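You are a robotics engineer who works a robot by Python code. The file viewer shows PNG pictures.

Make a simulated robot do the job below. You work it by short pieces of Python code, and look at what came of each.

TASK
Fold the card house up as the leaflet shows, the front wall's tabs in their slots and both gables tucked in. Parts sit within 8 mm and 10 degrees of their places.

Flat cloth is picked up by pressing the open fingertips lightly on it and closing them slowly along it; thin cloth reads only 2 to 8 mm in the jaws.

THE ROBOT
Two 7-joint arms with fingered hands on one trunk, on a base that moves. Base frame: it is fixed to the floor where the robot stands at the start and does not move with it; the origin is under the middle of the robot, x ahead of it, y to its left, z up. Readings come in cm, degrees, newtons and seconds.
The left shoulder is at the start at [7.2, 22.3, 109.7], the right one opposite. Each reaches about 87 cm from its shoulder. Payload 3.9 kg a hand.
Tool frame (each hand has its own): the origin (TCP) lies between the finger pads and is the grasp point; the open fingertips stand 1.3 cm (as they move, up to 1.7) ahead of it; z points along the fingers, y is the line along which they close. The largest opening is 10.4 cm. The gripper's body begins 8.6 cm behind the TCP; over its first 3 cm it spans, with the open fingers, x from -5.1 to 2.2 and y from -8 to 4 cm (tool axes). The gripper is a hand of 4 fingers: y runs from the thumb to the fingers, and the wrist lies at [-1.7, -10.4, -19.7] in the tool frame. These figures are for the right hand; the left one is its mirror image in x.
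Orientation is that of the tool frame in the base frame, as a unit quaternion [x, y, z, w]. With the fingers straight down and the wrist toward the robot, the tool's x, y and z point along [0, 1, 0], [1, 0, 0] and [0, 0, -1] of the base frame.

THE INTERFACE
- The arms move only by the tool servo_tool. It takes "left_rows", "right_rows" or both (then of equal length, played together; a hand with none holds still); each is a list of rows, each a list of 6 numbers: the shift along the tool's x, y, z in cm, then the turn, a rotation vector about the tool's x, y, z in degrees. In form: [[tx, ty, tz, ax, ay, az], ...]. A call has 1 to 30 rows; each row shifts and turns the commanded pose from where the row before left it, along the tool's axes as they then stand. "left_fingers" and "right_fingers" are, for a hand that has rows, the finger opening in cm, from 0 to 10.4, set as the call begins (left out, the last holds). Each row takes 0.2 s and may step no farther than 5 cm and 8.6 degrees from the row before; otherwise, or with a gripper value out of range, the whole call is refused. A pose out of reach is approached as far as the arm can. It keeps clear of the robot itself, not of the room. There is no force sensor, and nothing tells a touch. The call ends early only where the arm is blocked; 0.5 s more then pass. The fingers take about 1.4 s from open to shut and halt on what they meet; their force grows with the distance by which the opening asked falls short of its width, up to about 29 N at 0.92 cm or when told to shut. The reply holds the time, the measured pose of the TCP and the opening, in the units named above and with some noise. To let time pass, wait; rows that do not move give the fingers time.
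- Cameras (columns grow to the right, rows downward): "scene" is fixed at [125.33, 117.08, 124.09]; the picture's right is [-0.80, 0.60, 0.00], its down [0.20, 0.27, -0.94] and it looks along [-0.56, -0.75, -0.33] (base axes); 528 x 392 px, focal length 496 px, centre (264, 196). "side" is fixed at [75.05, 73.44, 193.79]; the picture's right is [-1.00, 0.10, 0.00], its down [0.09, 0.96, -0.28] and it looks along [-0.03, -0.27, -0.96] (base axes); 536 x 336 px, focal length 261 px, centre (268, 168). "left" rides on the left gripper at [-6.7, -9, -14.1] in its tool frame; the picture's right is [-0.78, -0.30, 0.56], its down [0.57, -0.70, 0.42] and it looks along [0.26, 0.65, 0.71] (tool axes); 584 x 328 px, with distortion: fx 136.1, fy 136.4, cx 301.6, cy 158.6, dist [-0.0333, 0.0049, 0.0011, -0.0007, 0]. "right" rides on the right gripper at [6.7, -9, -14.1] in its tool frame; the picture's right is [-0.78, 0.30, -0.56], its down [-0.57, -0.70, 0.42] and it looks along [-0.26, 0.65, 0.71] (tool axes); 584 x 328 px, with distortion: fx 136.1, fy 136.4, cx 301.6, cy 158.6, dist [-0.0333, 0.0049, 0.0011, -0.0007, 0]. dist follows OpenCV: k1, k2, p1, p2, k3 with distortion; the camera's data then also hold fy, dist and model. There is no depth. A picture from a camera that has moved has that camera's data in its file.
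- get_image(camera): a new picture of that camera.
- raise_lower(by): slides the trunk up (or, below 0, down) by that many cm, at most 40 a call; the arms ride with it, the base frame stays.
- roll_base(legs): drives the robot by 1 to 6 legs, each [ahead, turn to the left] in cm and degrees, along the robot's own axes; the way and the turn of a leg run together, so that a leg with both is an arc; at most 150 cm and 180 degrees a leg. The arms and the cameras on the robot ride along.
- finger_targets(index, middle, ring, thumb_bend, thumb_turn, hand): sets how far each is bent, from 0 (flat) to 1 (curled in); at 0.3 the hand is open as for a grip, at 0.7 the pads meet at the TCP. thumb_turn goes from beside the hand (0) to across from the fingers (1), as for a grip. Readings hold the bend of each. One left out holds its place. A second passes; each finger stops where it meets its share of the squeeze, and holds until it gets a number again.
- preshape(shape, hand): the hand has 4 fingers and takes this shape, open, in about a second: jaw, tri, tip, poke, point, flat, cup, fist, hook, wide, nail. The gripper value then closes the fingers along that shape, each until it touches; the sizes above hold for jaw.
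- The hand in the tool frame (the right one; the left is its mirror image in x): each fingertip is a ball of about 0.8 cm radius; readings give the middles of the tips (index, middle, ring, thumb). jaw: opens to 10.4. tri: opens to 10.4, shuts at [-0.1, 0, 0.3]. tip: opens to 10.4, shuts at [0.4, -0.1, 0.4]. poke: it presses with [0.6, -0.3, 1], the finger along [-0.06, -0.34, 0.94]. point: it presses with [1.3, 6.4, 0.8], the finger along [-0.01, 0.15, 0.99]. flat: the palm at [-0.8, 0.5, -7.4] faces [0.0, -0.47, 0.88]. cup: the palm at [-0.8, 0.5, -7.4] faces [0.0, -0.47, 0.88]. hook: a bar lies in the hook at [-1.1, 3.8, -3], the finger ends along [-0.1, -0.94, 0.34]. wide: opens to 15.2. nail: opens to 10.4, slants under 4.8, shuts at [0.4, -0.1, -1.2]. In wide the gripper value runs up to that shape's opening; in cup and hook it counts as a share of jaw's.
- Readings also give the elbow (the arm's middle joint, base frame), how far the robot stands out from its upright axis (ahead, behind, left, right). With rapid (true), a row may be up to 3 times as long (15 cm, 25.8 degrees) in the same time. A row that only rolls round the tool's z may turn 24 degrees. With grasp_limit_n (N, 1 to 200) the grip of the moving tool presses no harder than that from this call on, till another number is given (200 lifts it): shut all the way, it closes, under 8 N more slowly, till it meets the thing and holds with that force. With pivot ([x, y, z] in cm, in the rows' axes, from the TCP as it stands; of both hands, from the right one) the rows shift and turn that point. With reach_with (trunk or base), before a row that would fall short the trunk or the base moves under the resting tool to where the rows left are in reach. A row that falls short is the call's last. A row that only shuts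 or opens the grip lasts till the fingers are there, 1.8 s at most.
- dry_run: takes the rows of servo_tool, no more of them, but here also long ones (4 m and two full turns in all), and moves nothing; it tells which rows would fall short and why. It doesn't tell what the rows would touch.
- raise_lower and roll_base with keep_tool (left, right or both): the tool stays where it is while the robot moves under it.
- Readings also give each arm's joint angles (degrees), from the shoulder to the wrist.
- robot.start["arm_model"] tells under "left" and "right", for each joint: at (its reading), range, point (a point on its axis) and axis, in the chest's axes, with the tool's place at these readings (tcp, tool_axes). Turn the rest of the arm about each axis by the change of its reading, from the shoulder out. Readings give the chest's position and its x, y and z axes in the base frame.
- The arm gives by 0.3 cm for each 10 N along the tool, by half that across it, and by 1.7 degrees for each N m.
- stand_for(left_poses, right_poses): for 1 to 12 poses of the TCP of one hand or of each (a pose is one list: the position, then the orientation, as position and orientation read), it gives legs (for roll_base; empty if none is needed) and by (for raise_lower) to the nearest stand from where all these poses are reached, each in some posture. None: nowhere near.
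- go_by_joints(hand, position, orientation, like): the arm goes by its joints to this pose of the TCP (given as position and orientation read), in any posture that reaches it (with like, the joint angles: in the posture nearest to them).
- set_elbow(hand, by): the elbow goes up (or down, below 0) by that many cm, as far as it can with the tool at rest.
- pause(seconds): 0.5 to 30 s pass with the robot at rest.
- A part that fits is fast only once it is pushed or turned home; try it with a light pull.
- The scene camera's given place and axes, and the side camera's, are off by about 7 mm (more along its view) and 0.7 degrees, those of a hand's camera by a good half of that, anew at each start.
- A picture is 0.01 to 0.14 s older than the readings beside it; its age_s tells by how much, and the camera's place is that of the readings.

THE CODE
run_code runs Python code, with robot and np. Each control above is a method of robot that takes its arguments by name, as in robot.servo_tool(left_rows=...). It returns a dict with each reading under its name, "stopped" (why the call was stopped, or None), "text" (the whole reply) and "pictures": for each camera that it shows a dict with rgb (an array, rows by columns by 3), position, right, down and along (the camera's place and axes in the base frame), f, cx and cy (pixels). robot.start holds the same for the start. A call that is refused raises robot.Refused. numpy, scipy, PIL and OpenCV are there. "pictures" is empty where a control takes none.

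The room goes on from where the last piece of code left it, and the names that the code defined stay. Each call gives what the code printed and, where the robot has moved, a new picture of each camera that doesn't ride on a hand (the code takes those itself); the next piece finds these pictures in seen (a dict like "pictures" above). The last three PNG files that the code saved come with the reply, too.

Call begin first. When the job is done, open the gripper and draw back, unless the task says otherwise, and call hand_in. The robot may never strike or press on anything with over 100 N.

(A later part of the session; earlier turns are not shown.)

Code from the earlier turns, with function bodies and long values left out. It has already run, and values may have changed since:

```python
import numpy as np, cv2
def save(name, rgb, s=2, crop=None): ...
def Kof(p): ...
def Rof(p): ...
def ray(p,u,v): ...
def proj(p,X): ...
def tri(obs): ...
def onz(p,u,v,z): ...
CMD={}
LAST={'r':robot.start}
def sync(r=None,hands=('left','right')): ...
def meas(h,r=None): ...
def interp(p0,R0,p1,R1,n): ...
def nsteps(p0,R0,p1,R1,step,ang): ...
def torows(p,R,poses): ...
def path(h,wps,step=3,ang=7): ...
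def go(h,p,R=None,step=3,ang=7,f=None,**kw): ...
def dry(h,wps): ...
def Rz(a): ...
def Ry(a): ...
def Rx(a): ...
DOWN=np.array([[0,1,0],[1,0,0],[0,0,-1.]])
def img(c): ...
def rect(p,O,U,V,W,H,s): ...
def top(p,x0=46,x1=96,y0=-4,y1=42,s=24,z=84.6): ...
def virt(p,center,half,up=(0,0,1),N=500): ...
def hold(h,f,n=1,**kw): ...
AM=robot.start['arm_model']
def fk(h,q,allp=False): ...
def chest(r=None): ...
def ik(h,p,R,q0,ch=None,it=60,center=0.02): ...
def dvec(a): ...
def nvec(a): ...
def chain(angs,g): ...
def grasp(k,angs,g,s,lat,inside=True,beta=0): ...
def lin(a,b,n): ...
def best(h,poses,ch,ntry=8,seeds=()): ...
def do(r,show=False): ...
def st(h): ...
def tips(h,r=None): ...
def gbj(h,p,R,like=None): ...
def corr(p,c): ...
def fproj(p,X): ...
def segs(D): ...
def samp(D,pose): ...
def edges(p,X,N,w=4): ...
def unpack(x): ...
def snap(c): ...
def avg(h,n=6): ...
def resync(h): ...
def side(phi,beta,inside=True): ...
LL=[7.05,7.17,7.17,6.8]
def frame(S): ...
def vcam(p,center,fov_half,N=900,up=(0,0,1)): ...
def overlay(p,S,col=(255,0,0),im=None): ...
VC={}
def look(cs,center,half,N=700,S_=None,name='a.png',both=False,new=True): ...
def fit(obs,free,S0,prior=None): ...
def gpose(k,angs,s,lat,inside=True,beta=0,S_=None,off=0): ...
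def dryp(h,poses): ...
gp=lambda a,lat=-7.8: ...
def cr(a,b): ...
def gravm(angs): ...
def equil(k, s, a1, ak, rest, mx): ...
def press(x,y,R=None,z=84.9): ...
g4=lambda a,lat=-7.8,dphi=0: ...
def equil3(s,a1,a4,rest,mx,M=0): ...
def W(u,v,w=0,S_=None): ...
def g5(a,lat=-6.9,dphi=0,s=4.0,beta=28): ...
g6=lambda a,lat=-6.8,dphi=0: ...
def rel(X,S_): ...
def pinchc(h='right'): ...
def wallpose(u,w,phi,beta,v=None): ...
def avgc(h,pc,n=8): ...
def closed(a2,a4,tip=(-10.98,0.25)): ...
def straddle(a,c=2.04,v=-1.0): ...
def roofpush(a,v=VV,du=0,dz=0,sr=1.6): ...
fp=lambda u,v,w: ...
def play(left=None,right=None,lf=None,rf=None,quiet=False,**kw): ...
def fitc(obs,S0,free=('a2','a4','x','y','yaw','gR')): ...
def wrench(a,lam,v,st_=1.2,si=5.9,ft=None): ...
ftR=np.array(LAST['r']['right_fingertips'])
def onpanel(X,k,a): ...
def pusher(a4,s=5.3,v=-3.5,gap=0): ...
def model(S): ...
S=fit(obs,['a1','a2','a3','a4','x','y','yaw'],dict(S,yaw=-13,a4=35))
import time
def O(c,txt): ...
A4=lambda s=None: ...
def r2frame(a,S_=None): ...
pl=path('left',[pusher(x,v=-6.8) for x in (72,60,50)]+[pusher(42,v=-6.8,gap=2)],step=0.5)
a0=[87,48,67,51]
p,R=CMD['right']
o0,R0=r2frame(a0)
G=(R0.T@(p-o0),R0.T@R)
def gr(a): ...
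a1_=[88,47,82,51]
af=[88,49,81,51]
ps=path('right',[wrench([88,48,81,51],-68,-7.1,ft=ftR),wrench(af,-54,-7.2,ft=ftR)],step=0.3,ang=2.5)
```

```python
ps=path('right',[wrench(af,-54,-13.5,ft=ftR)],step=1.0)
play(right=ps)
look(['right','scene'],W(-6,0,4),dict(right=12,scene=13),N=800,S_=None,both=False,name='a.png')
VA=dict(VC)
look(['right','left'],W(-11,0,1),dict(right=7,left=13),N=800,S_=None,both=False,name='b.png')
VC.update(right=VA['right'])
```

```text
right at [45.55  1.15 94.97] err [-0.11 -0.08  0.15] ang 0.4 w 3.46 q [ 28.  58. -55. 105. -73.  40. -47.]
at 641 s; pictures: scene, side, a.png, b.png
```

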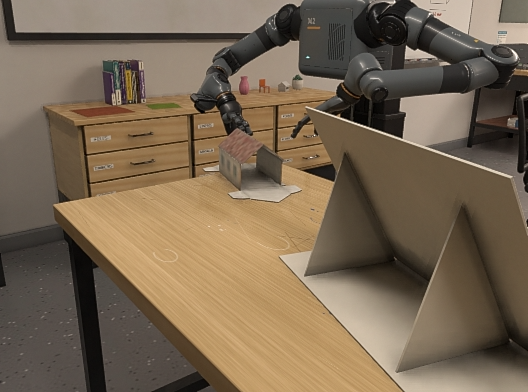

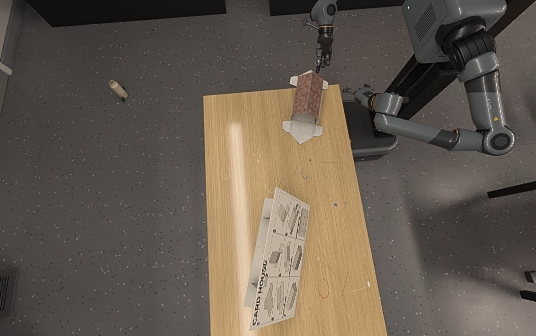

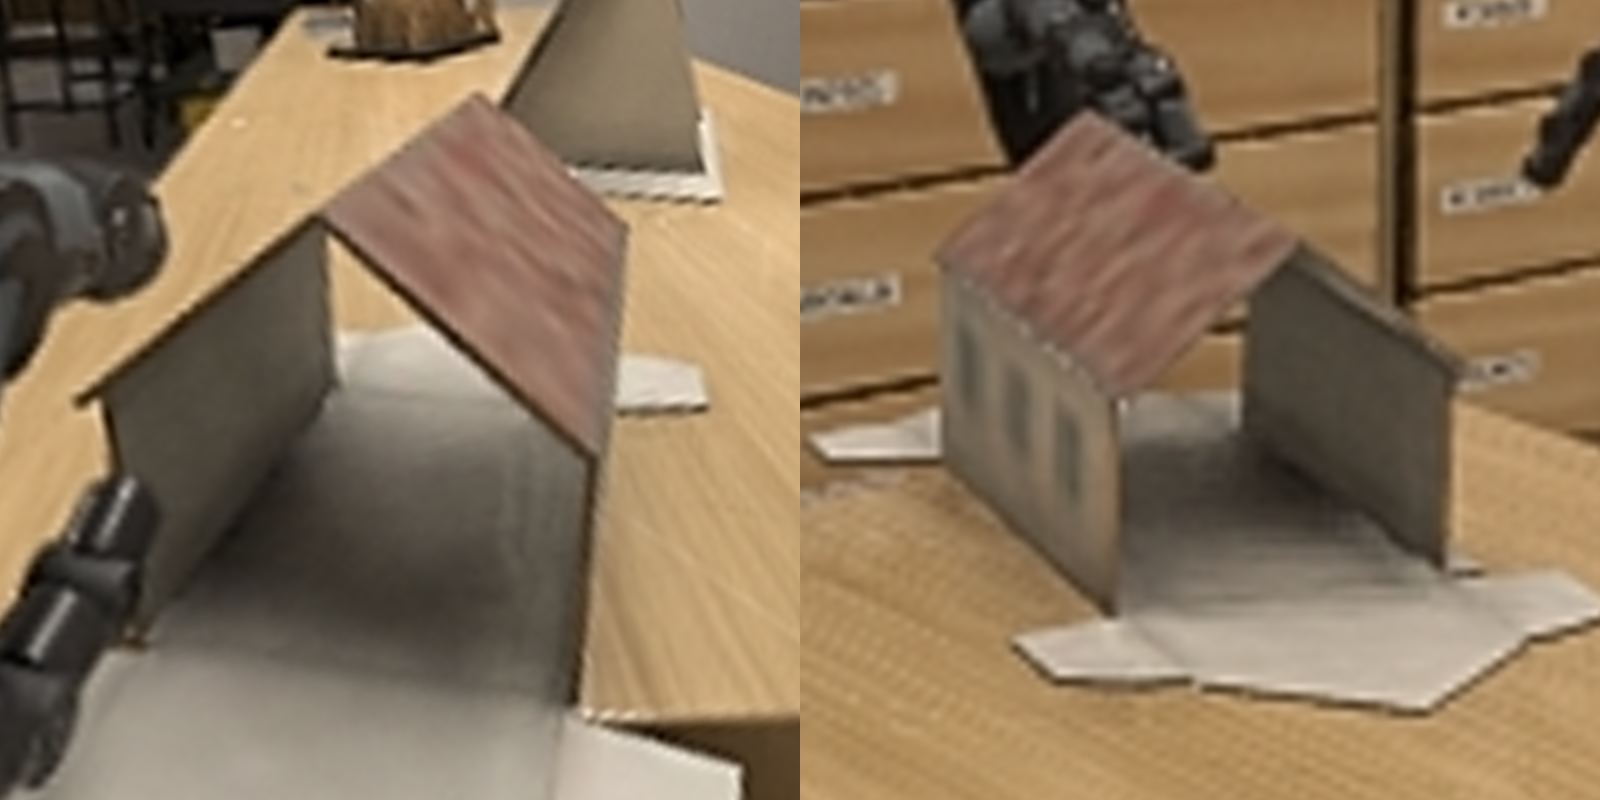

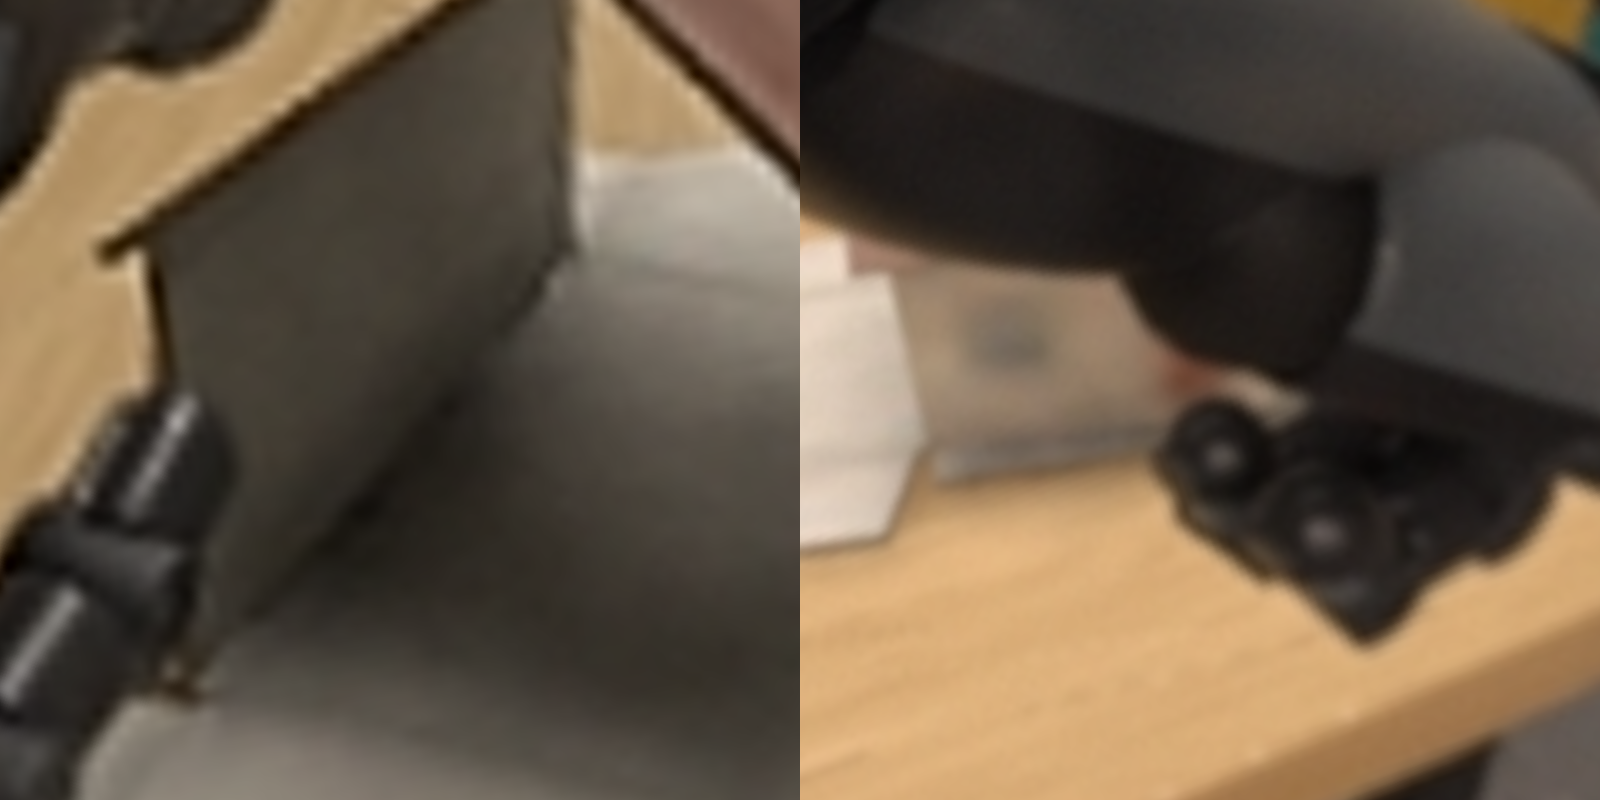

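```python
obs=O('scene','r10R 135 258;r11R 290 110;r11L 497 243;r10L 325 398;r21L 665 367;fw1L 645 570;fw1R 443 432;bw0L 313 617;fLfb 213 640;fLfc 255 680;gLap 630 712;fLnb 762 570')+O('right','r11R 322 212;r10R 592 458;r11L 478 92;r10L 629 228;bw0R 576 708;fLfb 707 408;r21R 76 404;fw1L 338 385;fRfb 742 768')
S2=fit(obs,['x','y','yaw','a1','a2','a3','a4'],S); S.update(S2); print(chain(A4(),dict(x1=0,yc=0,zh=0,L=LL)))
print(AM['right']['range'],AM['left']['range']); ch=chest(); print(ch[0])
t=time.time()
for h in('right','left'):
  for yaw in range(-180,181,30):
    b=best(h,[((54,20,91.3),Rz(yaw)@DOWN)],ch,ntry=6)
    print(h,yaw,[(x[0],x[1].astype(int).tolist()) for x in b[:2]])
print(time.time()-t)
```

```text
{'x': 57.52, 'y': 12.8, 'yaw': -15.16, 'a1': 90.16, 'a2': 49.42, 'a3': 79.29, 'a4': 53.78} res [0.17 0.22 0.23 0.18 0.13 0.11 0.09 0.11 0.18 0.2  0.15 0.37 0.23 0.23
 0.09 0.12 0.16 0.17 0.26 0.1  0.29]
([array([0, 0, 0]), array([-0.02,  0.  ,  7.05]), array([-5.48,  0.  , 11.7 ]), array([-11.06,   0.  ,   7.2 ]), array([-10.75,   0.  ,   0.41])], array([ 90.16, 139.58, 218.87, 272.65]))
[[-66.0, 170.0], [-23.0, 147.0], [-147.0, 147.0], [2.0, 144.0], [-164.0, 164.0], [-115.0, 115.0], [-172.0, 172.0]] [[-66.0, 170.0], [-23.0, 147.0], [-147.0, 147.0], [2.0, 144.0], [-164.0, 164.0], [-115.0, 115.0], [-172.0, 172.0]]
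[  0.05   0.   124.65]
right -180 []
right -150 []
right -120 []
right -90 []
right -60 []
right -30 [(17, [84, -6, -93, 63, 54, -89, 123]), (15, [76, -8, -84, 61, 42, -94, 118])]
right 0 [(29, [81, 6, -93, 80, 43, -75, 104]), (26, [69, 3, -82, 77, 30, -81, 94])]
right 30 [(35, [94, 12, -98, 68, -112, 43, -119]), (30, [56, 7, -69, 83, 24, -68, 56])]
right 60 [(40, [70, 17, -80, 84, 54, -46, 29]), (39, [67, 16, -77, 84, 53, -48, 27])]
right 90 [(37, [75, 14, -77, 71, 91, -47, -25]), (36, [73, 13, -75, 71, 89, -49, -25])]
right 120 [(19, [75, -4, -58, 40, 98, -74, -72]), (6, [82, -10, -114, 8, -18, 73, 79])]
right 150 []
right 180 []
left -180 [(16, [79, 42, -102, 52, -58, 99, 19]), (16, [79, 42, -101, 51, -59, 99, 19])]
left -150 [(23, [73, 49, -93, 55, -52, 92, 43]), (23, [72, 49, -91, 55, -53, 92, 43])]
left -120 [(35, [60, 57, -76, 65, -54, 80, 69]), (34, [59, 57, -73, 65, -56, 81, 69])]
left -90 [(57, [55, 67, -74, 79, -53, 58, 94]), (43, [35, 58, -37, 99, 98, -72, -58])]
left -60 [(47, [57, 77, -81, 93, -58, 34, 125]), (33, [18, 52, -23, 111, 71, -67, -25])]
left -30 [(26, [7, 30, -15, 118, 34, -76, 0]), (26, [9, 41, -20, 118, 39, -70, 7])]
left 0 [(26, [6, 24, -21, 118, 7, -81, 30]), (26, [5, 19, -18, 118, 5, -82, 26])]
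left 30 [(23, [8, 8, -21, 111, -19, -92, 50]), (23, [8, 8, -21, 111, -19, -92, 50])]
left 60 [(32, [87, 56, -101, 98, -118, 83, -53]), (13, [11, -10, 0, 113, 137, 100, -134])]
left 90 [(3, [23, -16, -5, 84, -51, -112, 90]), (3, [23, -16, -5, 84, -51, -112, 90])]
left 120 [(20, [89, 41, -109, 69, -82, 95, -19]), (20, [89, 41, -109, 69, -82, 95, -19])]
left 150 [(16, [85, 40, -108, 57, -68, 99, -2]), (15, [85, 40, -107, 57, -69, 100, -2])]
left 180 [(16, [80, 42, -102, 52, -58, 99, 19]), (13, [75, 45, -83, 73, 115, -102, -138])]
5.760992527008057
at 641 s; pictures: none, as the robot has not moved
```

```python
RG=np.array([[0,0,1.],[1,0,0],[0,1,0]]).T   # x up, y=+x, z=+y
p,R=CMD['right']
ps=path('right',[(p+[-1,-8,2],R),((52,-18,95),RG)],step=3,ang=7)
if dryp('right',ps): play(right=ps)
FT={}
for b in (0.0,0.1,0.2,0.3,0.36):
    do(robot.finger_targets(index=b,middle=0.0,ring=0.0,thumb_bend=b,thumb_turn=1.0,hand='right')); r=do(robot.pause(seconds=1.0))
    FT[b]=np.array(r['right_fingertips']); print(b,FT[b].tolist(),r['right_bend'])
do(robot.preshape(shape='wide',hand='right')); r=do(robot.pause(seconds=1)); print(r['right_fingertips'],r['right_bend'],r['right_grip_width'])
for w in (13,11,10):
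    r=hold('right',w); print(w,r['right_fingertips'],r['right_bend'],r['right_grip_width'])
p=snap('right'); save('a.png',p['rgb'],2)
```

```text
right hand would fall short: row 18, 19 (row 18: joint 7 at its end (1 is at the shoulder); short by 0.9 cm and 6.0 degrees; another posture of the arm reaches the last pose; with reach_with the robot looks for a place from which the rows are in reach)
0.0 [[1.68, 9.89, -2.91], [-1.07, 4.89, -0.75], [-3.32, 3.87, -1.32], [0.24, -7.58, -0.64]] [0.0, 0.42, 0.51, 0.06, 0.95]
0.1 [[1.45, 8.49, -1.27], [-1.1, 9.58, -1.21], [-3.69, 8.4, -1.47], [0.09, -7.5, -0.55]] [0.09, 0.08, 0.12, 0.18, 0.96]
0.2 [[1.41, 7.3, -0.38], [-1.16, 10.75, -2.06], [-3.89, 9.63, -2.31], [0.09, -6.83, -0.26]] [0.2, 0.0, 0.0, 0.28, 0.97]
0.3 [[1.27, 5.91, 0.25], [-1.13, 10.61, -1.88], [-3.89, 9.63, -2.31], [0.11, -5.99, 0.19]] [0.3, 0.0, 0.0, 0.32, 0.97]
0.36 [[1.24, 5.12, 0.36], [-1.13, 10.61, -1.88], [-3.89, 9.63, -2.31], [-0.11, -5.44, 0.27]] [0.36, 0.0, 0.0, 0.32, 0.98]
[[1.48, 8.31, -1.36], [-1.02, 8.29, -1.34], [-3.6, 8.26, -1.76], [0.06, -8.31, -1.47]] [0.14, 0.15, 0.13, 0.0, 0.96] 14.96
13 [[1.33, 7.21, -0.46], [-1.12, 7.31, -0.38], [-3.56, 7.32, -0.76], [0.0, -7.28, -0.42]] [0.23, 0.23, 0.21, 0.1, 0.97] 13.08
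11 [[1.31, 6.2, 0.11], [-1.03, 6.21, 0.15], [-3.47, 6.32, -0.2], [0.04, -6.31, -0.09]] [0.29, 0.29, 0.28, 0.22, 0.97] 11.2
10 [[1.2, 5.65, 0.39], [-1.07, 5.65, 0.44], [-3.51, 5.71, 0.09], [-0.01, -5.73, 0.21]] [0.32, 0.32, 0.32, 0.32, 0.98] 9.92
at 658 s; pictures: scene, side, a.png
```

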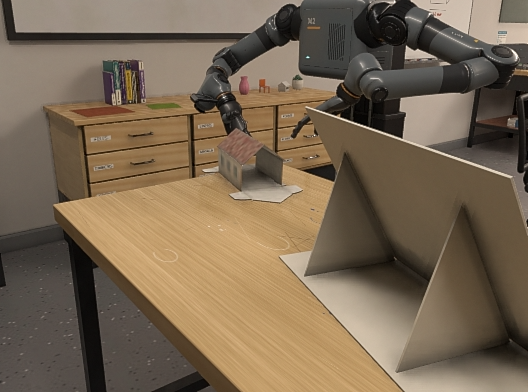

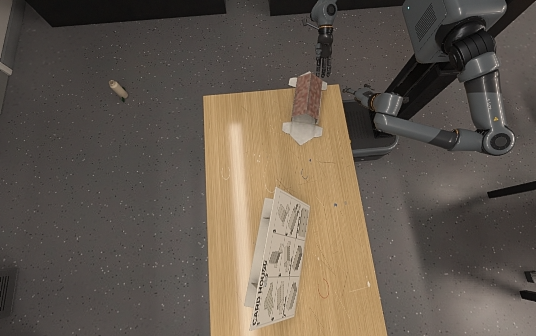

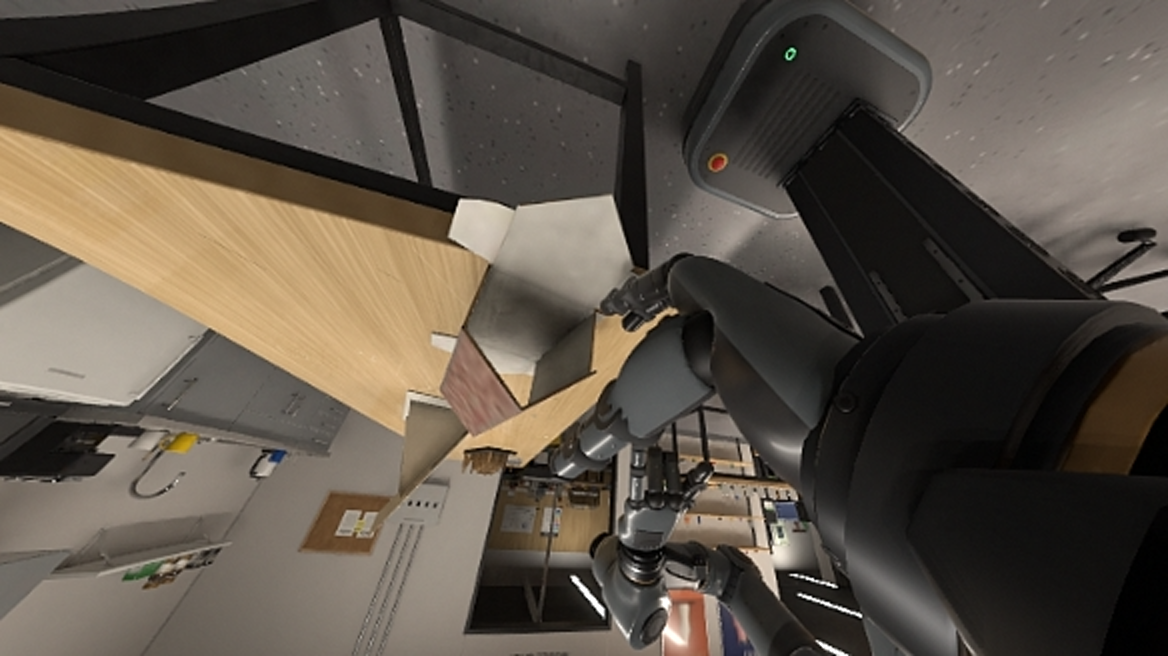

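```python
def RGp(pitch,roll=5.3,yaw=0): return Rz(yaw)@Rx(pitch)@RG@Rz(roll)
print(RGp(15)@np.array([1.3,12,0]), RGp(15)[:,2])
for dz in (0,-10,-20):
    ch=(chest()[0]+[0,0,dz],chest()[1])
    for pit in (20,10,0,-15):
        b=best('right',[((52,-1,83.5),RGp(pit)),((52,-1,88),RGp(pit)),((52,2,90),RGp(pit))],ch,ntry=6)
        print(dz,pit,[(x[0],x[1].astype(int).tolist()) for x in b[:3]])
```

```text
[12.07 -0.05  0.18] [0.   0.97 0.26]
0 20 [(50, [21, 27, -71, 61, 35, 54, 110]), (21, [5, -2, 4, 65, 115, -63, -15])]
0 10 [(52, [26, 37, -77, 75, 47, 44, 97]), (46, [47, 36, -101, 56, -116, -60, -70])]
0 0 [(46, [49, 42, -101, 66, -116, -49, -77]), (32, [-1, 9, -11, 86, 101, -43, -2]), (30, [-2, 7, -10, 86, 99, -44, -2])]
0 -15 [(50, [51, 49, -97, 78, -114, -30, -90]), (37, [16, 43, -59, 96, 44, 6, 79]), (36, [-2, 19, -23, 98, 78, -31, 20])]
-10 20 [(37, [29, 46, -76, 94, 59, 44, 93]), (26, [-4, 3, -5, 93, 110, -50, 4]), (26, [-4, 3, -6, 93, 111, -49, 4])]
-10 10 [(50, [51, 52, -95, 81, -114, -48, -76]), (37, [10, 39, -52, 94, 18, 25, 114]), (32, [-5, 9, -11, 101, 101, -42, 11])]
-10 0 [(46, [54, 57, -96, 88, -112, -39, -82]), (46, [53, 57, -93, 88, -114, -37, -82]), (29, [14, 47, -55, 104, 36, 13, 96])]
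-10 -15 [(40, [55, 62, -90, 96, -108, -20, -94]), (40, [54, 62, -89, 96, -109, -20, -94]), (24, [12, 48, -50, 111, 27, -5, 98])]
-20 20 [(42, [56, 59, -95, 93, -106, -51, -74]), (24, [13, 46, -51, 111, 43, 22, 102]), (22, [-5, 12, -12, 113, 102, -37, 24])]
-20 10 [(21, [11, 48, -47, 115, 38, 10, 102]), (21, [11, 48, -47, 115, 37, 10, 103]), (0, [-5, 3, -8, 96, -82, 46, -172])]
-20 0 [(17, [8, 47, -36, 122, 63, -9, 73]), (17, [-3, 21, -18, 122, 70, -36, 49]), (8, [-2, 17, -13, 101, -85, 39, -164])]
-20 -15 [(14, [8, 44, -33, 126, 45, -27, 82]), (14, [1, 23, -20, 126, 50, -45, 61]), (14, [8, 44, -33, 126, 45, -27, 81])]
at 658 s; pictures: none, as the robot has not moved
```

```python
def run(h,ps,**kw):
    if not dryp(h,ps): raise RuntimeError('dry')
    return play(**{h:ps},**kw)
p,R=CMD['right']
run('right',path('right',[(p+[-1,-8,2],R),((48,-22,98),R)],step=3))
gbj('right',(52,-22,95),RGp(0),like=[49,42,-101,66,-116,-49,-77])
p,R=CMD['left']
run('left',path('left',[((36,30,108),R)],step=3))
ch=chest()
C0=W(-5.45,0,0); print(C0)
print([(x[0],x[1].astype(int).tolist()) for x in best('left',[((C0[0],C0[1],105),Rz(-195)@DOWN),((C0[0],C0[1],91),Rz(-195)@DOWN),((52,12,91),Rz(-180)@DOWN)],ch,ntry=8)])
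print([(x[0],x[1].astype(int).tolist()) for x in best('right',[((C0[0],C0[1],105),Rz(-15)@DOWN),((C0[0],C0[1],91),Rz(-15)@DOWN),((52,12,91),Rz(0)@DOWN)],ch,ntry=8)])
print([(x[0],x[1].astype(int).tolist()) for x in best('left',[((C0[0],C0[1],105),Rz(-15)@DOWN),((C0[0],C0[1],91),Rz(-15)@DOWN),((52,12,91),Rz(0)@DOWN)],ch,ntry=8)])
look(['right','scene'],W(-6,0,4),dict(right=18,scene=18),N=800,S_=S,both=False,name='a.png')
```

```text
every row is in reach
right at [ 47.98 -21.96  98.21] err [-0.02  0.04  0.21] ang 0.4 w 10.3 q [  8.  78. -32.  95. -45.  62. -79.]
right [ 51.86 -22.    94.97] q [59.0, 75.8, -105.5, 81.4, -129.4, -57.4, -56.3] el [23.18, -46.94, 123.13] w 10.3
every row is in reach
left at [ 35.91  30.15 108.07] err [-0.09  0.15  0.07] ang 0.3 w 6.07 q [-23.  74.  29. 118. -68.  82. 122.]
[52.26 14.23 85.03]
[(9, [100, 44, -110, 66, -49, 106, 17]), (9, [100, 44, -110, 66, -49, 106, 17]), (9, [100, 44, -110, 66, -49, 106, 17]), (6, [94, 46, -88, 84, 127, -109, -138]), (6, [94, 46, -88, 84, 127, -109, -138])]
[(31, [114, 19, -98, 79, -99, 75, -79]), (30, [104, 21, -92, 101, 67, -85, 119]), (29, [102, 21, -92, 101, 66, -86, 119]), (10, [77, 14, -71, 97, 42, -105, 105]), (3, [65, 6, -61, 94, 24, -112, 93]), (2, [48, -12, -46, 87, -8, -113, 71])]
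[(13, [23, 33, -21, 131, 29, -98, 32]), (12, [27, 48, -27, 132, 38, -90, 42]), (9, [43, 71, -46, 135, 49, -72, 58]), (8, [62, 81, -67, 136, 52, -62, 65]), (8, [75, 84, -81, 136, 53, -56, 69])]
at 665 s; pictures: scene, side, a.png
```

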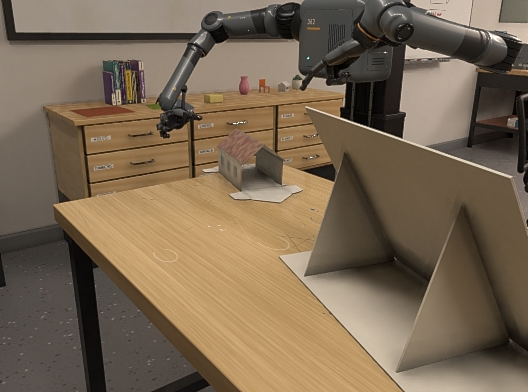

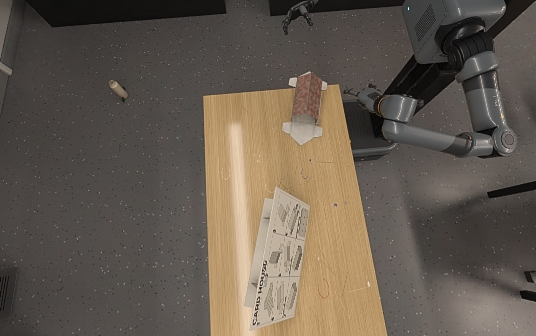

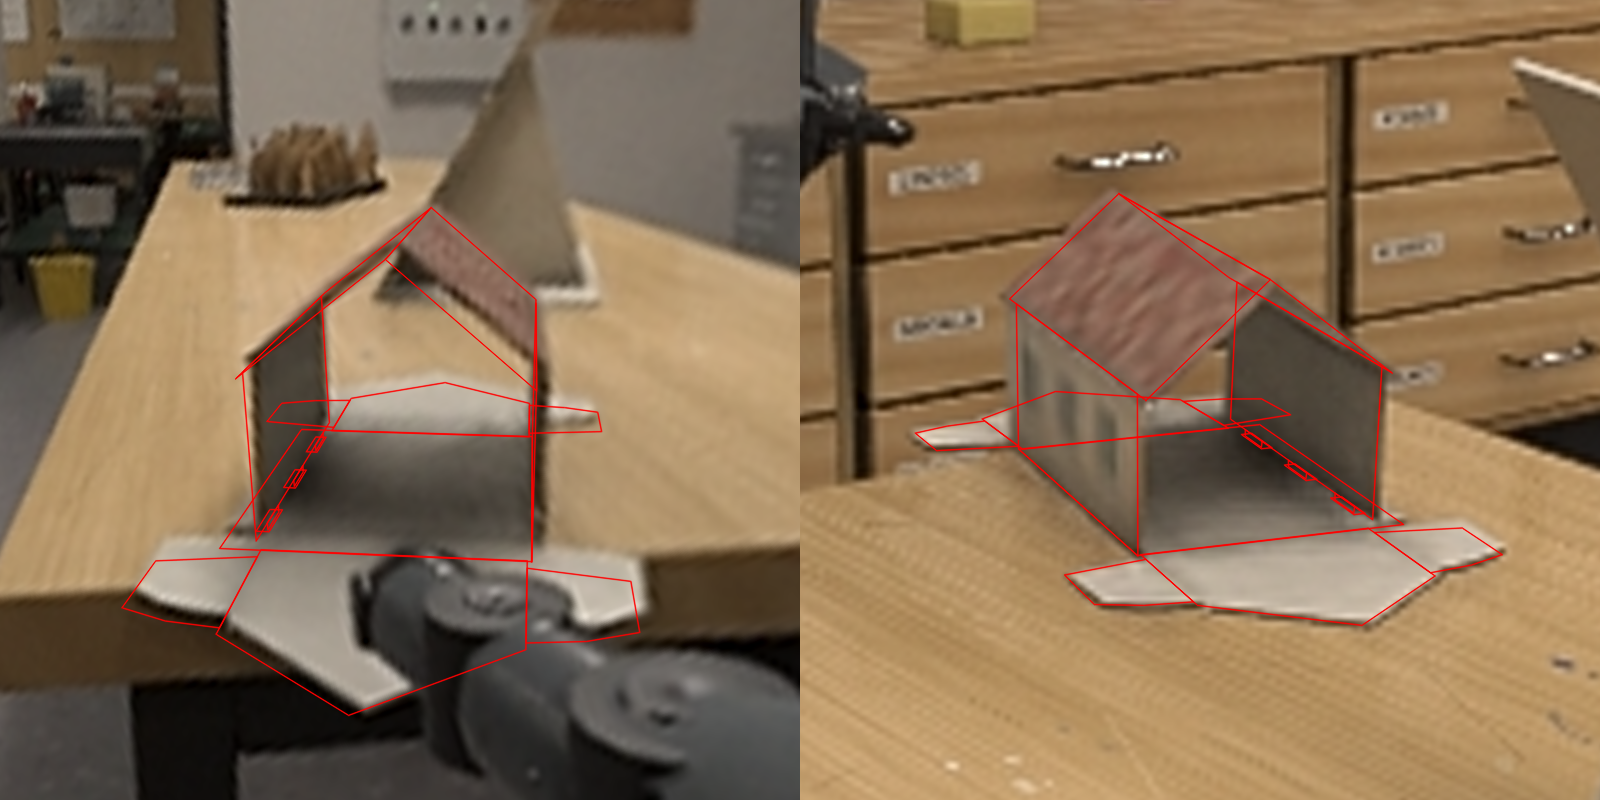

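```python
c0_,C_=chest()
for dz in (0,6,12):
    ch=(c0_+[0,0,dz],C_)
    for z in (91,100):
        ps=[((52,22,z),Rz(y)@DOWN) for y in range(-240,-54,15)]
        b=best('left',ps,ch,ntry=2,seeds=[[89,41,-109,69,-82,95,-19]])
        print(dz,z,[(x[0],x[1].astype(int).tolist(),x[2].astype(int).tolist()) for x in b[:1]])
    b=best('left',[((52.3,14.2,100),Rz(-195)@DOWN),((52.3,14.2,91),Rz(-195)@DOWN),((52,12,91),Rz(-180)@DOWN)],ch,ntry=2,seeds=[[100,44,-110,66,-49,106,17]]); print('  first',[(x[0],x[1].astype(int).tolist()) for x in b[:1]])
    b=best('right',[((52,-1,83.5),RGp(15)),((52,-1,88),RGp(15)),((52,2,90),RGp(0))],ch,ntry=3,seeds=[[49,42,-101,66,-116,-49,-77]]); print('  flap',[(x[0],x[1].astype(int).tolist()) for x in b[:2]])
```

```text
0 91 [(17, [89, 46, -109, 76, -84, 94, -17], [58, 82, -85, 97, -54, 32, 121])]
0 100 [(12, [101, 52, -112, 82, -77, 99, -19], [69, 89, -87, 103, -53, 39, 127])]
  first [(12, [95, 41, -108, 64, -53, 103, 17])]
  flap [(47, [45, 32, -100, 50, -116, -65, -66]), (45, [24, 33, -75, 69, 43, 49, 102])]
6 91 [(19, [81, 42, -107, 69, -89, 92, -17], [50, 75, -82, 91, -54, 29, 116])]
6 100 [(15, [93, 48, -110, 78, -82, 96, -17], [62, 84, -86, 99, -54, 34, 123])]
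  first [(15, [87, 38, -106, 59, -58, 100, 16])]
  flap [(37, [24, 17, -74, 39, 34, 62, 112]), (37, [24, 17, -75, 39, 34, 62, 112])]
12 91 [(21, [73, 36, -104, 60, -93, 89, -19], [41, 67, -77, 82, -56, 28, 110])]
12 100 [(18, [85, 44, -108, 73, -86, 93, -17], [54, 78, -84, 94, -54, 30, 118])]
  first [(18, [80, 33, -103, 52, -63, 97, 14])]
  flap []
at 665 s; pictures: none, as the robot has not moved
```

```python
do(robot.preshape(shape='wide',hand='left')); do(robot.pause(seconds=1.5))
ps=path('left',[((46,26,106),Rz(-130)@DOWN),((52.3,14.3,102),Rz(-195)@DOWN)],step=3)
if dryp('left',ps): play(left=ps)
else:
    gbj('left',(52.3,16,106),Rz(-190)@DOWN,like=[100,44,-110,66,-49,106,17])
st('left'); print(LAST['r']['left_fingertips'])
look(['right','scene','left'],W(-6,0,6),dict(right=16,scene=16,left=16),N=600,S_=S,both=True,name='a.png')
```

```text
every row is in reach
left at [ 52.34  14.45 102.27] err [0.04 0.15 0.27] ang 0.5 w 15.17 q [ 85.  43. -88.  63. -67. 113.  22.]
left [ 52.34  14.45 102.27] q [85.4, 43.3, -88.3, 63.3, -66.7, 112.6, 21.6] el [36.1, 31.95, 127.18] w 15.17
[[-1.54, 8.3, -1.5], [1.08, 8.36, -1.26], [3.7, 8.44, -1.71], [-0.07, -8.44, -1.39]]
at 672 s; pictures: scene, side, a.png
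```

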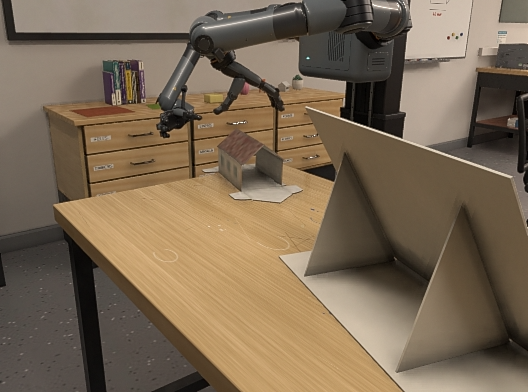

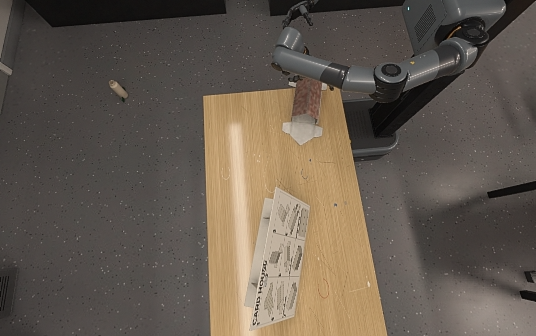

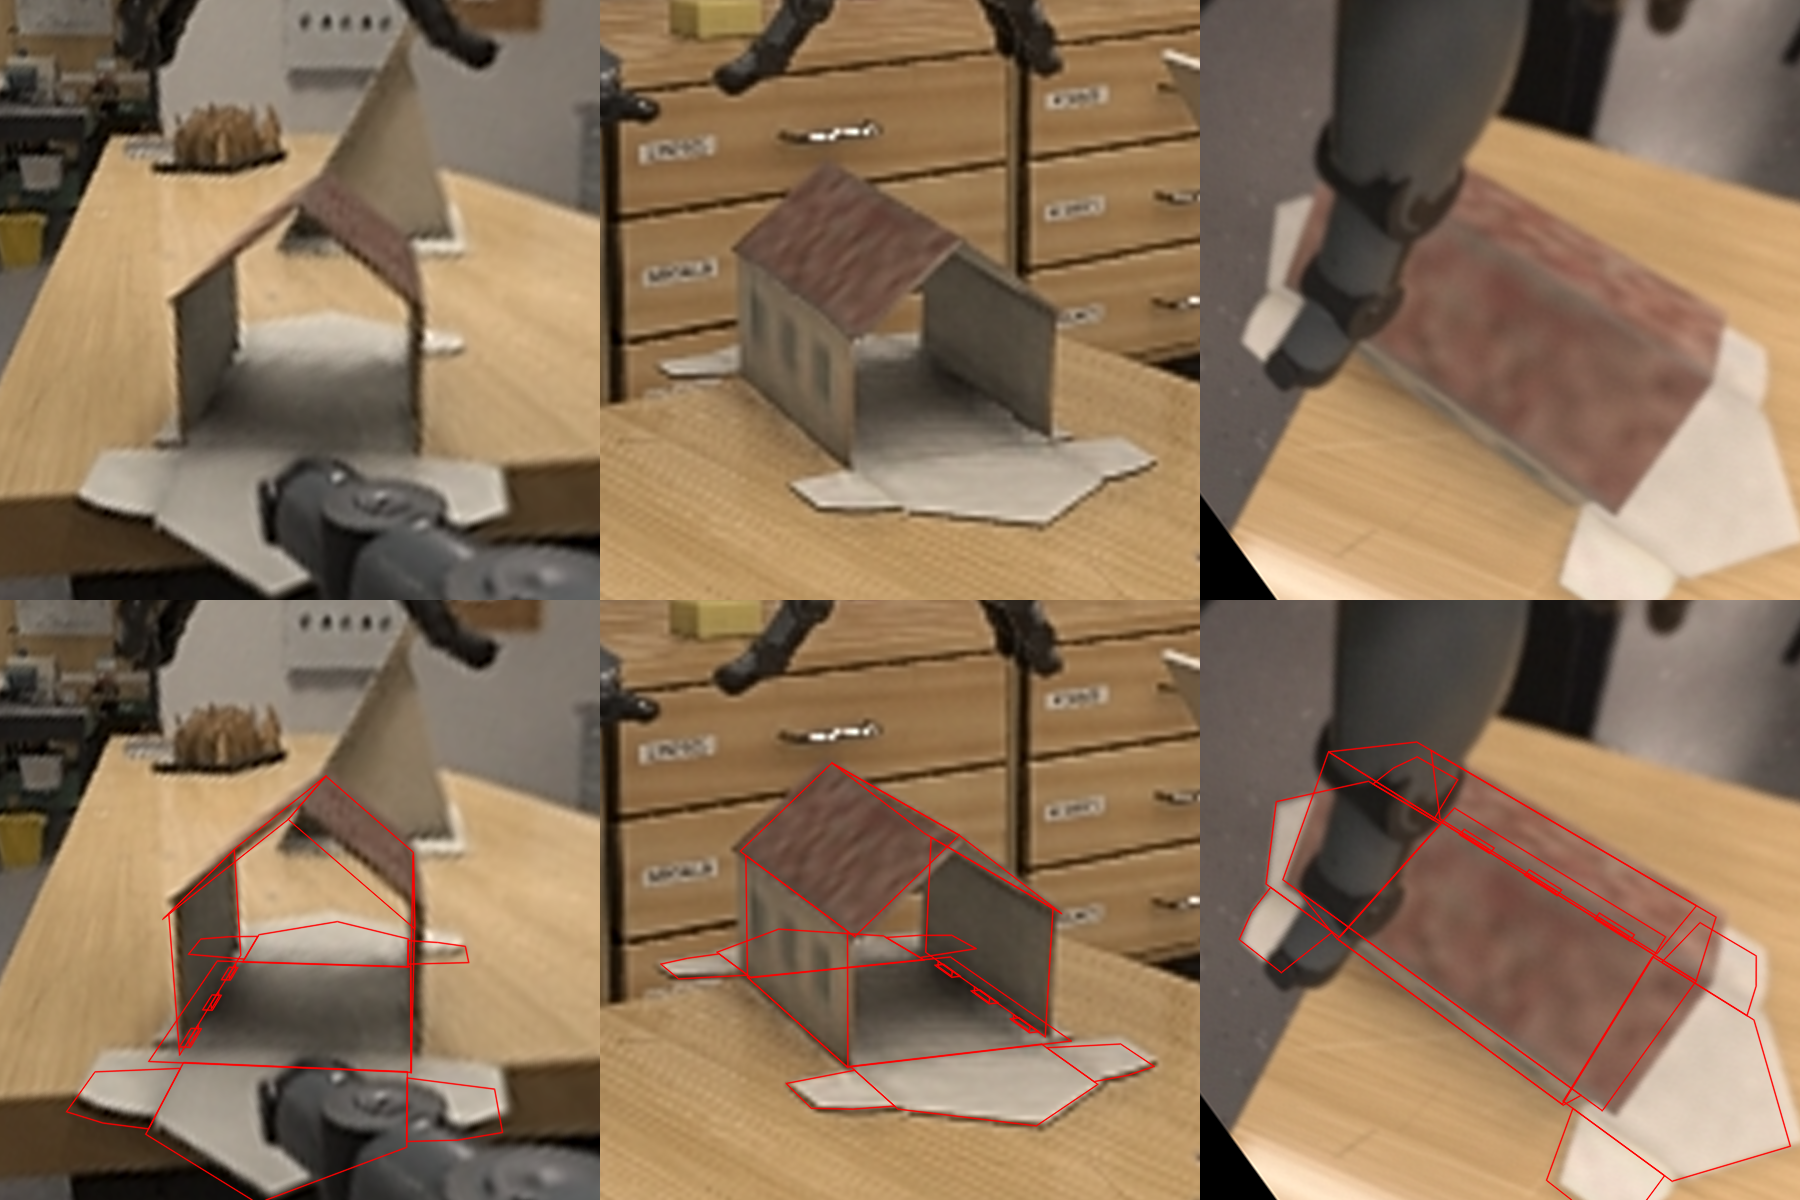

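```python
run('right',path('right',[((61,-5,90.5),RGp(0))],step=3))
look(['right','scene'],W(-6,0,4),dict(right=13,scene=13),N=800,S_=None,both=False,name='a.png')
VA=dict(VC)
look(['right','scene'],W(-11,0,1),dict(right=6,scene=7),N=800,S_=None,both=False,name='b.png')
VC.update(VA)
```

```text
every row is in reach
right at [60.83 -4.84 90.27] err [-0.17  0.16 -0.23] ang 0.3 w 10.3 q [  59.   46.  -98.   62. -124.  -45.  -60.]
at 674 s; pictures: scene, side, a.png, b.png
```

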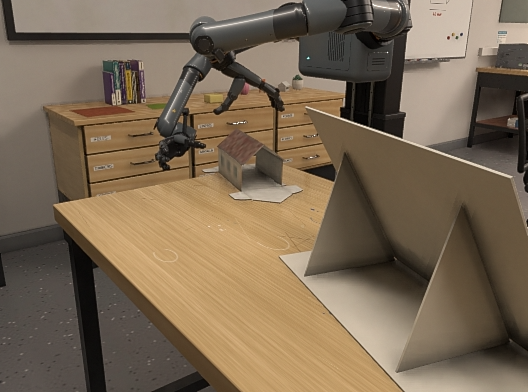

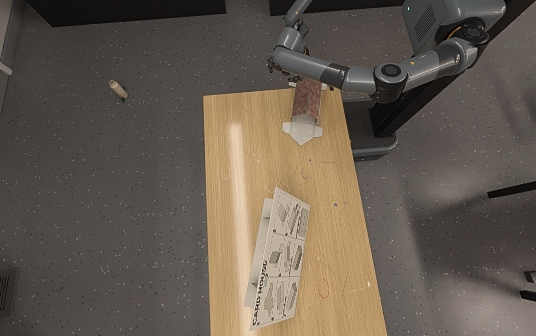

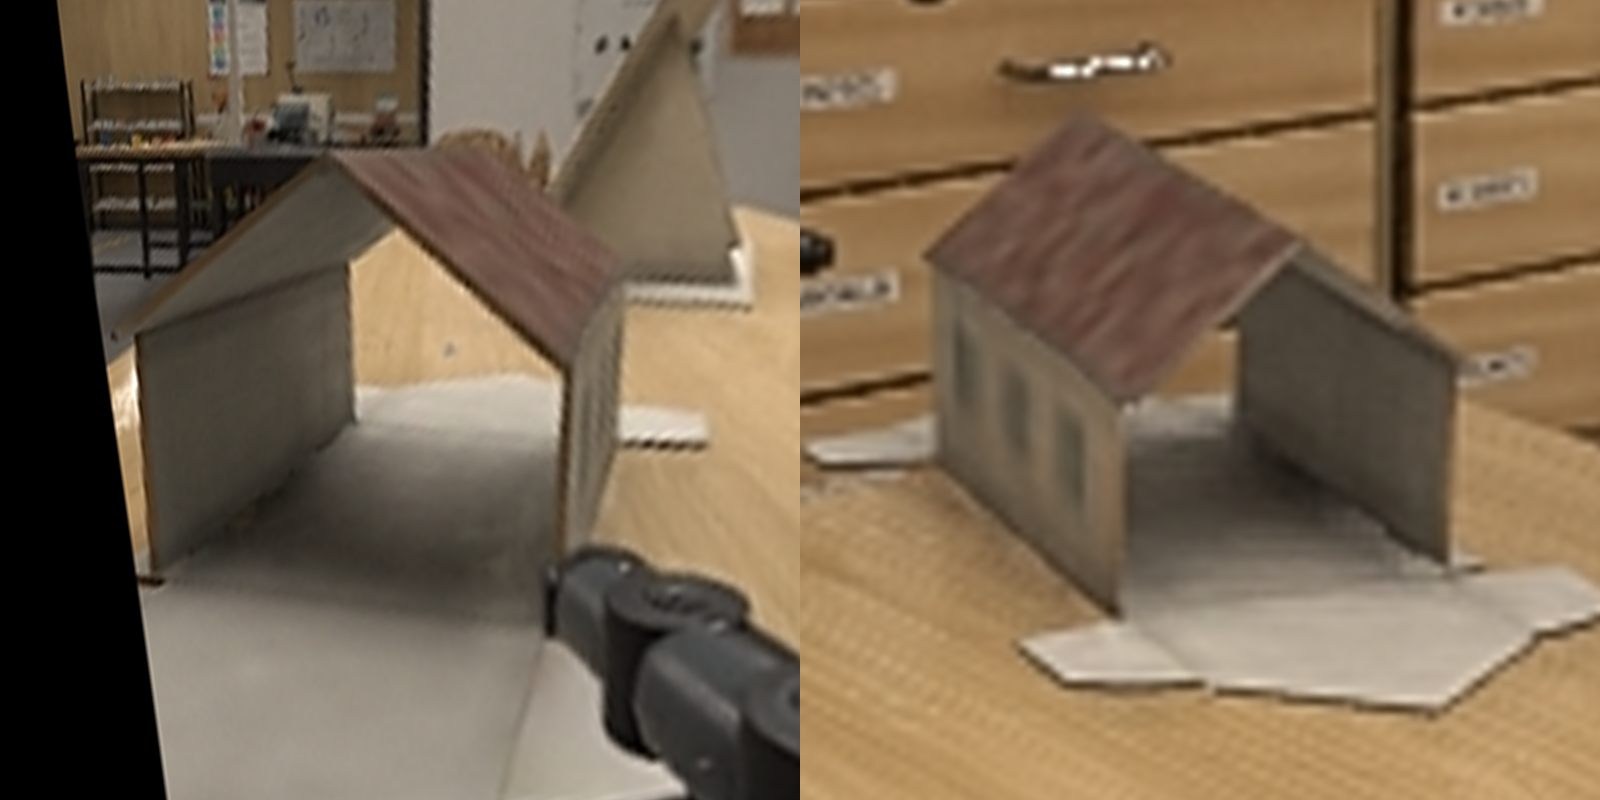

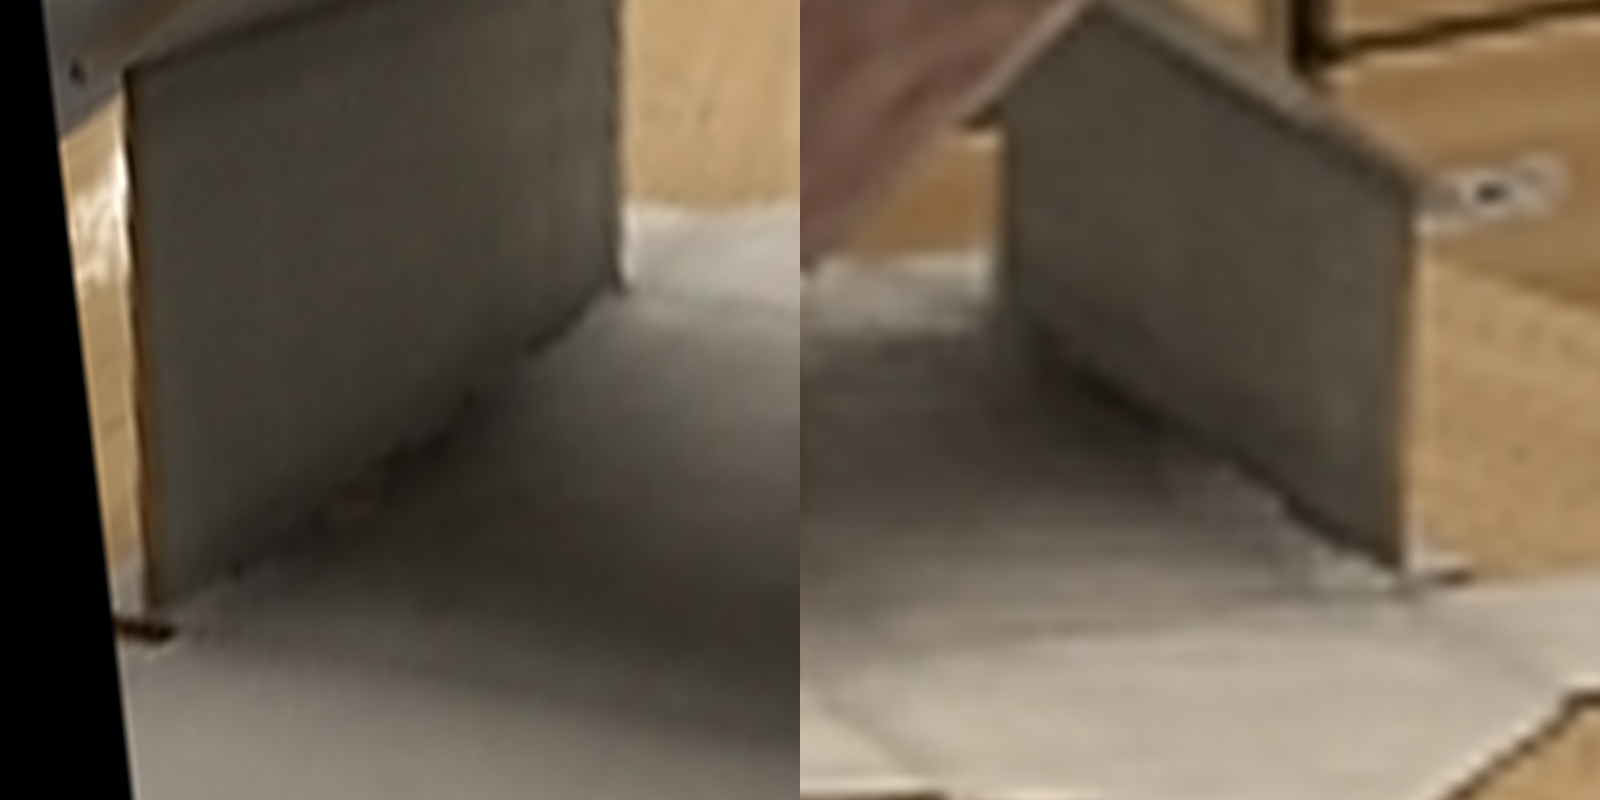

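```python
obs=O('scene','r10R 123 258;r11R 279 113;r11L 500 243;r10L 328 398;r21L 668 362;fw1L 648 562;fw1R 437 428;bw0L 320 617;fLfb 219 644;fLfc 265 684;gLap 640 711;fLnb 765 567')+O('right','r11R 328 153;r10R 566 368;r11L 475 148;r10L 622 277;fLfb 706 442;fw1L 355 420;fw1R 155 572')
S2=fit(obs,['x','y','yaw','a1','a2','a3','a4'],S); S.update(S2); H,ph=chain(A4(),dict(x1=0,yc=0,zh=0,L=LL)); print(H,ph)
r=hold('left',7.4); r=do(robot.pause(seconds=0.6)); ft=np.array(r['left_fingertips']); print(ft)
RC=lambda:Rz(S['yaw']-180)@DOWN
def roofz(du): return H[2][2]-abs(du)*np.tan(np.radians(40))+0.92/np.cos(np.radians(40))
cy=(ft[:3,1].mean()+ft[3,1])/2; hw=(ft[:3,1].mean()-ft[3,1])/2
zt=roofz(hw)+ft[:,2].max(); print(cy,hw,zt)
def cage(w,v=0,u=None,cy=0): return W(H[2][0] if u is None else u,v,w)-RC()@np.array([0,cy,0]),RC()
run('left',path('left',[cage(zt+2.5,cy=cy)],step=2)+[cage(zt+d,cy=cy) for d in (2,1.5,1,0.7,0.4,0.2,0,-0.2,-0.4,-0.6)])
print(rel(tips('left'),S))
look(['right','scene'],W(-7,0,4),dict(right=10,scene=12),N=800,S_=None,both=False,name='a.png')
```

```text
{'x': 57.85, 'y': 13.27, 'yaw': -13.63, 'a1': 89.94, 'a2': 49.26, 'a3': 78.4, 'a4': 54.58} res [0.23 0.14 0.27 0.22 0.15 0.09 0.15 0.11 0.12 0.13 0.09 0.34 0.31 0.4
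 0.45 0.15 0.39 0.22 0.31]
[array([0, 0, 0]), array([0.01, 0.  , 7.05]), array([-5.42,  0.  , 11.74]), array([-11.1 ,   0.  ,   7.36]), array([-10.84,   0.  ,   0.57])] [ 89.94 139.2  217.6  272.18]
[[-1.08  4.4   0.39]
 [ 1.13  4.44  0.37]
 [ 3.26  4.49  0.14]
 [ 0.01 -4.54  0.36]]
-0.04833333333333334 4.491666666666667 9.557040727828769
every row is in reach
left at [52.39 14.59 94.48] err [-0.15  0.03  0.49] ang 0.5 w 7.61 q [ 80.  38. -94.  57. -67. 104.  18.]
[[-10.15   1.1    9.09]
 [-10.19  -1.14   9.11]
 [-10.1   -3.27   9.33]
 [ -1.08  -0.01   9.06]]
at 680 s; pictures: scene, side, a.png
```

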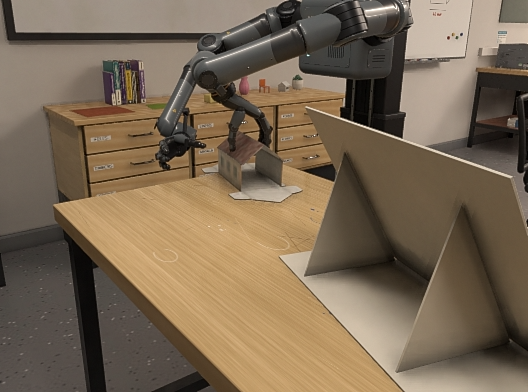

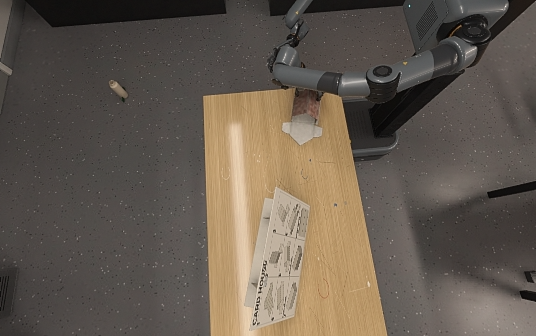

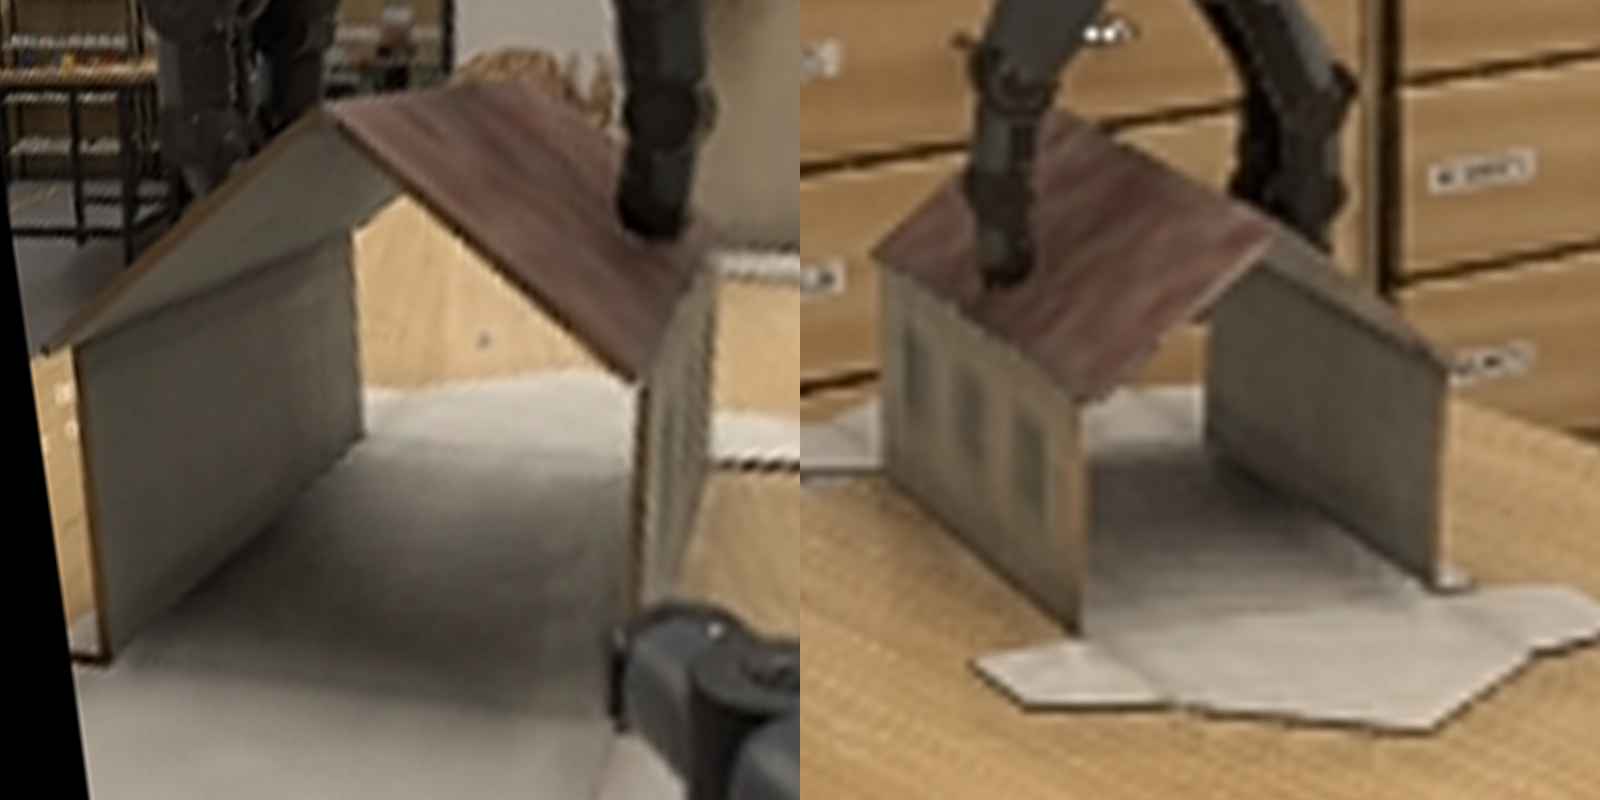

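```python
play(left=[cage(zt+d,cy=cy) for d in (-0.3,0,0.3,0.7,1.2,2)])
look(['right','scene'],W(-7,0,4),dict(right=10,scene=12),N=800,S_=None,both=False,name='a.png')
```

```text
left at [52.48 14.67 96.58] err [-0.06  0.11 -0.01] ang 0.3 w 7.4 q [ 82.  40. -93.  59. -66. 106.  19.]
at 681 s; pictures: scene, side, a.png
```

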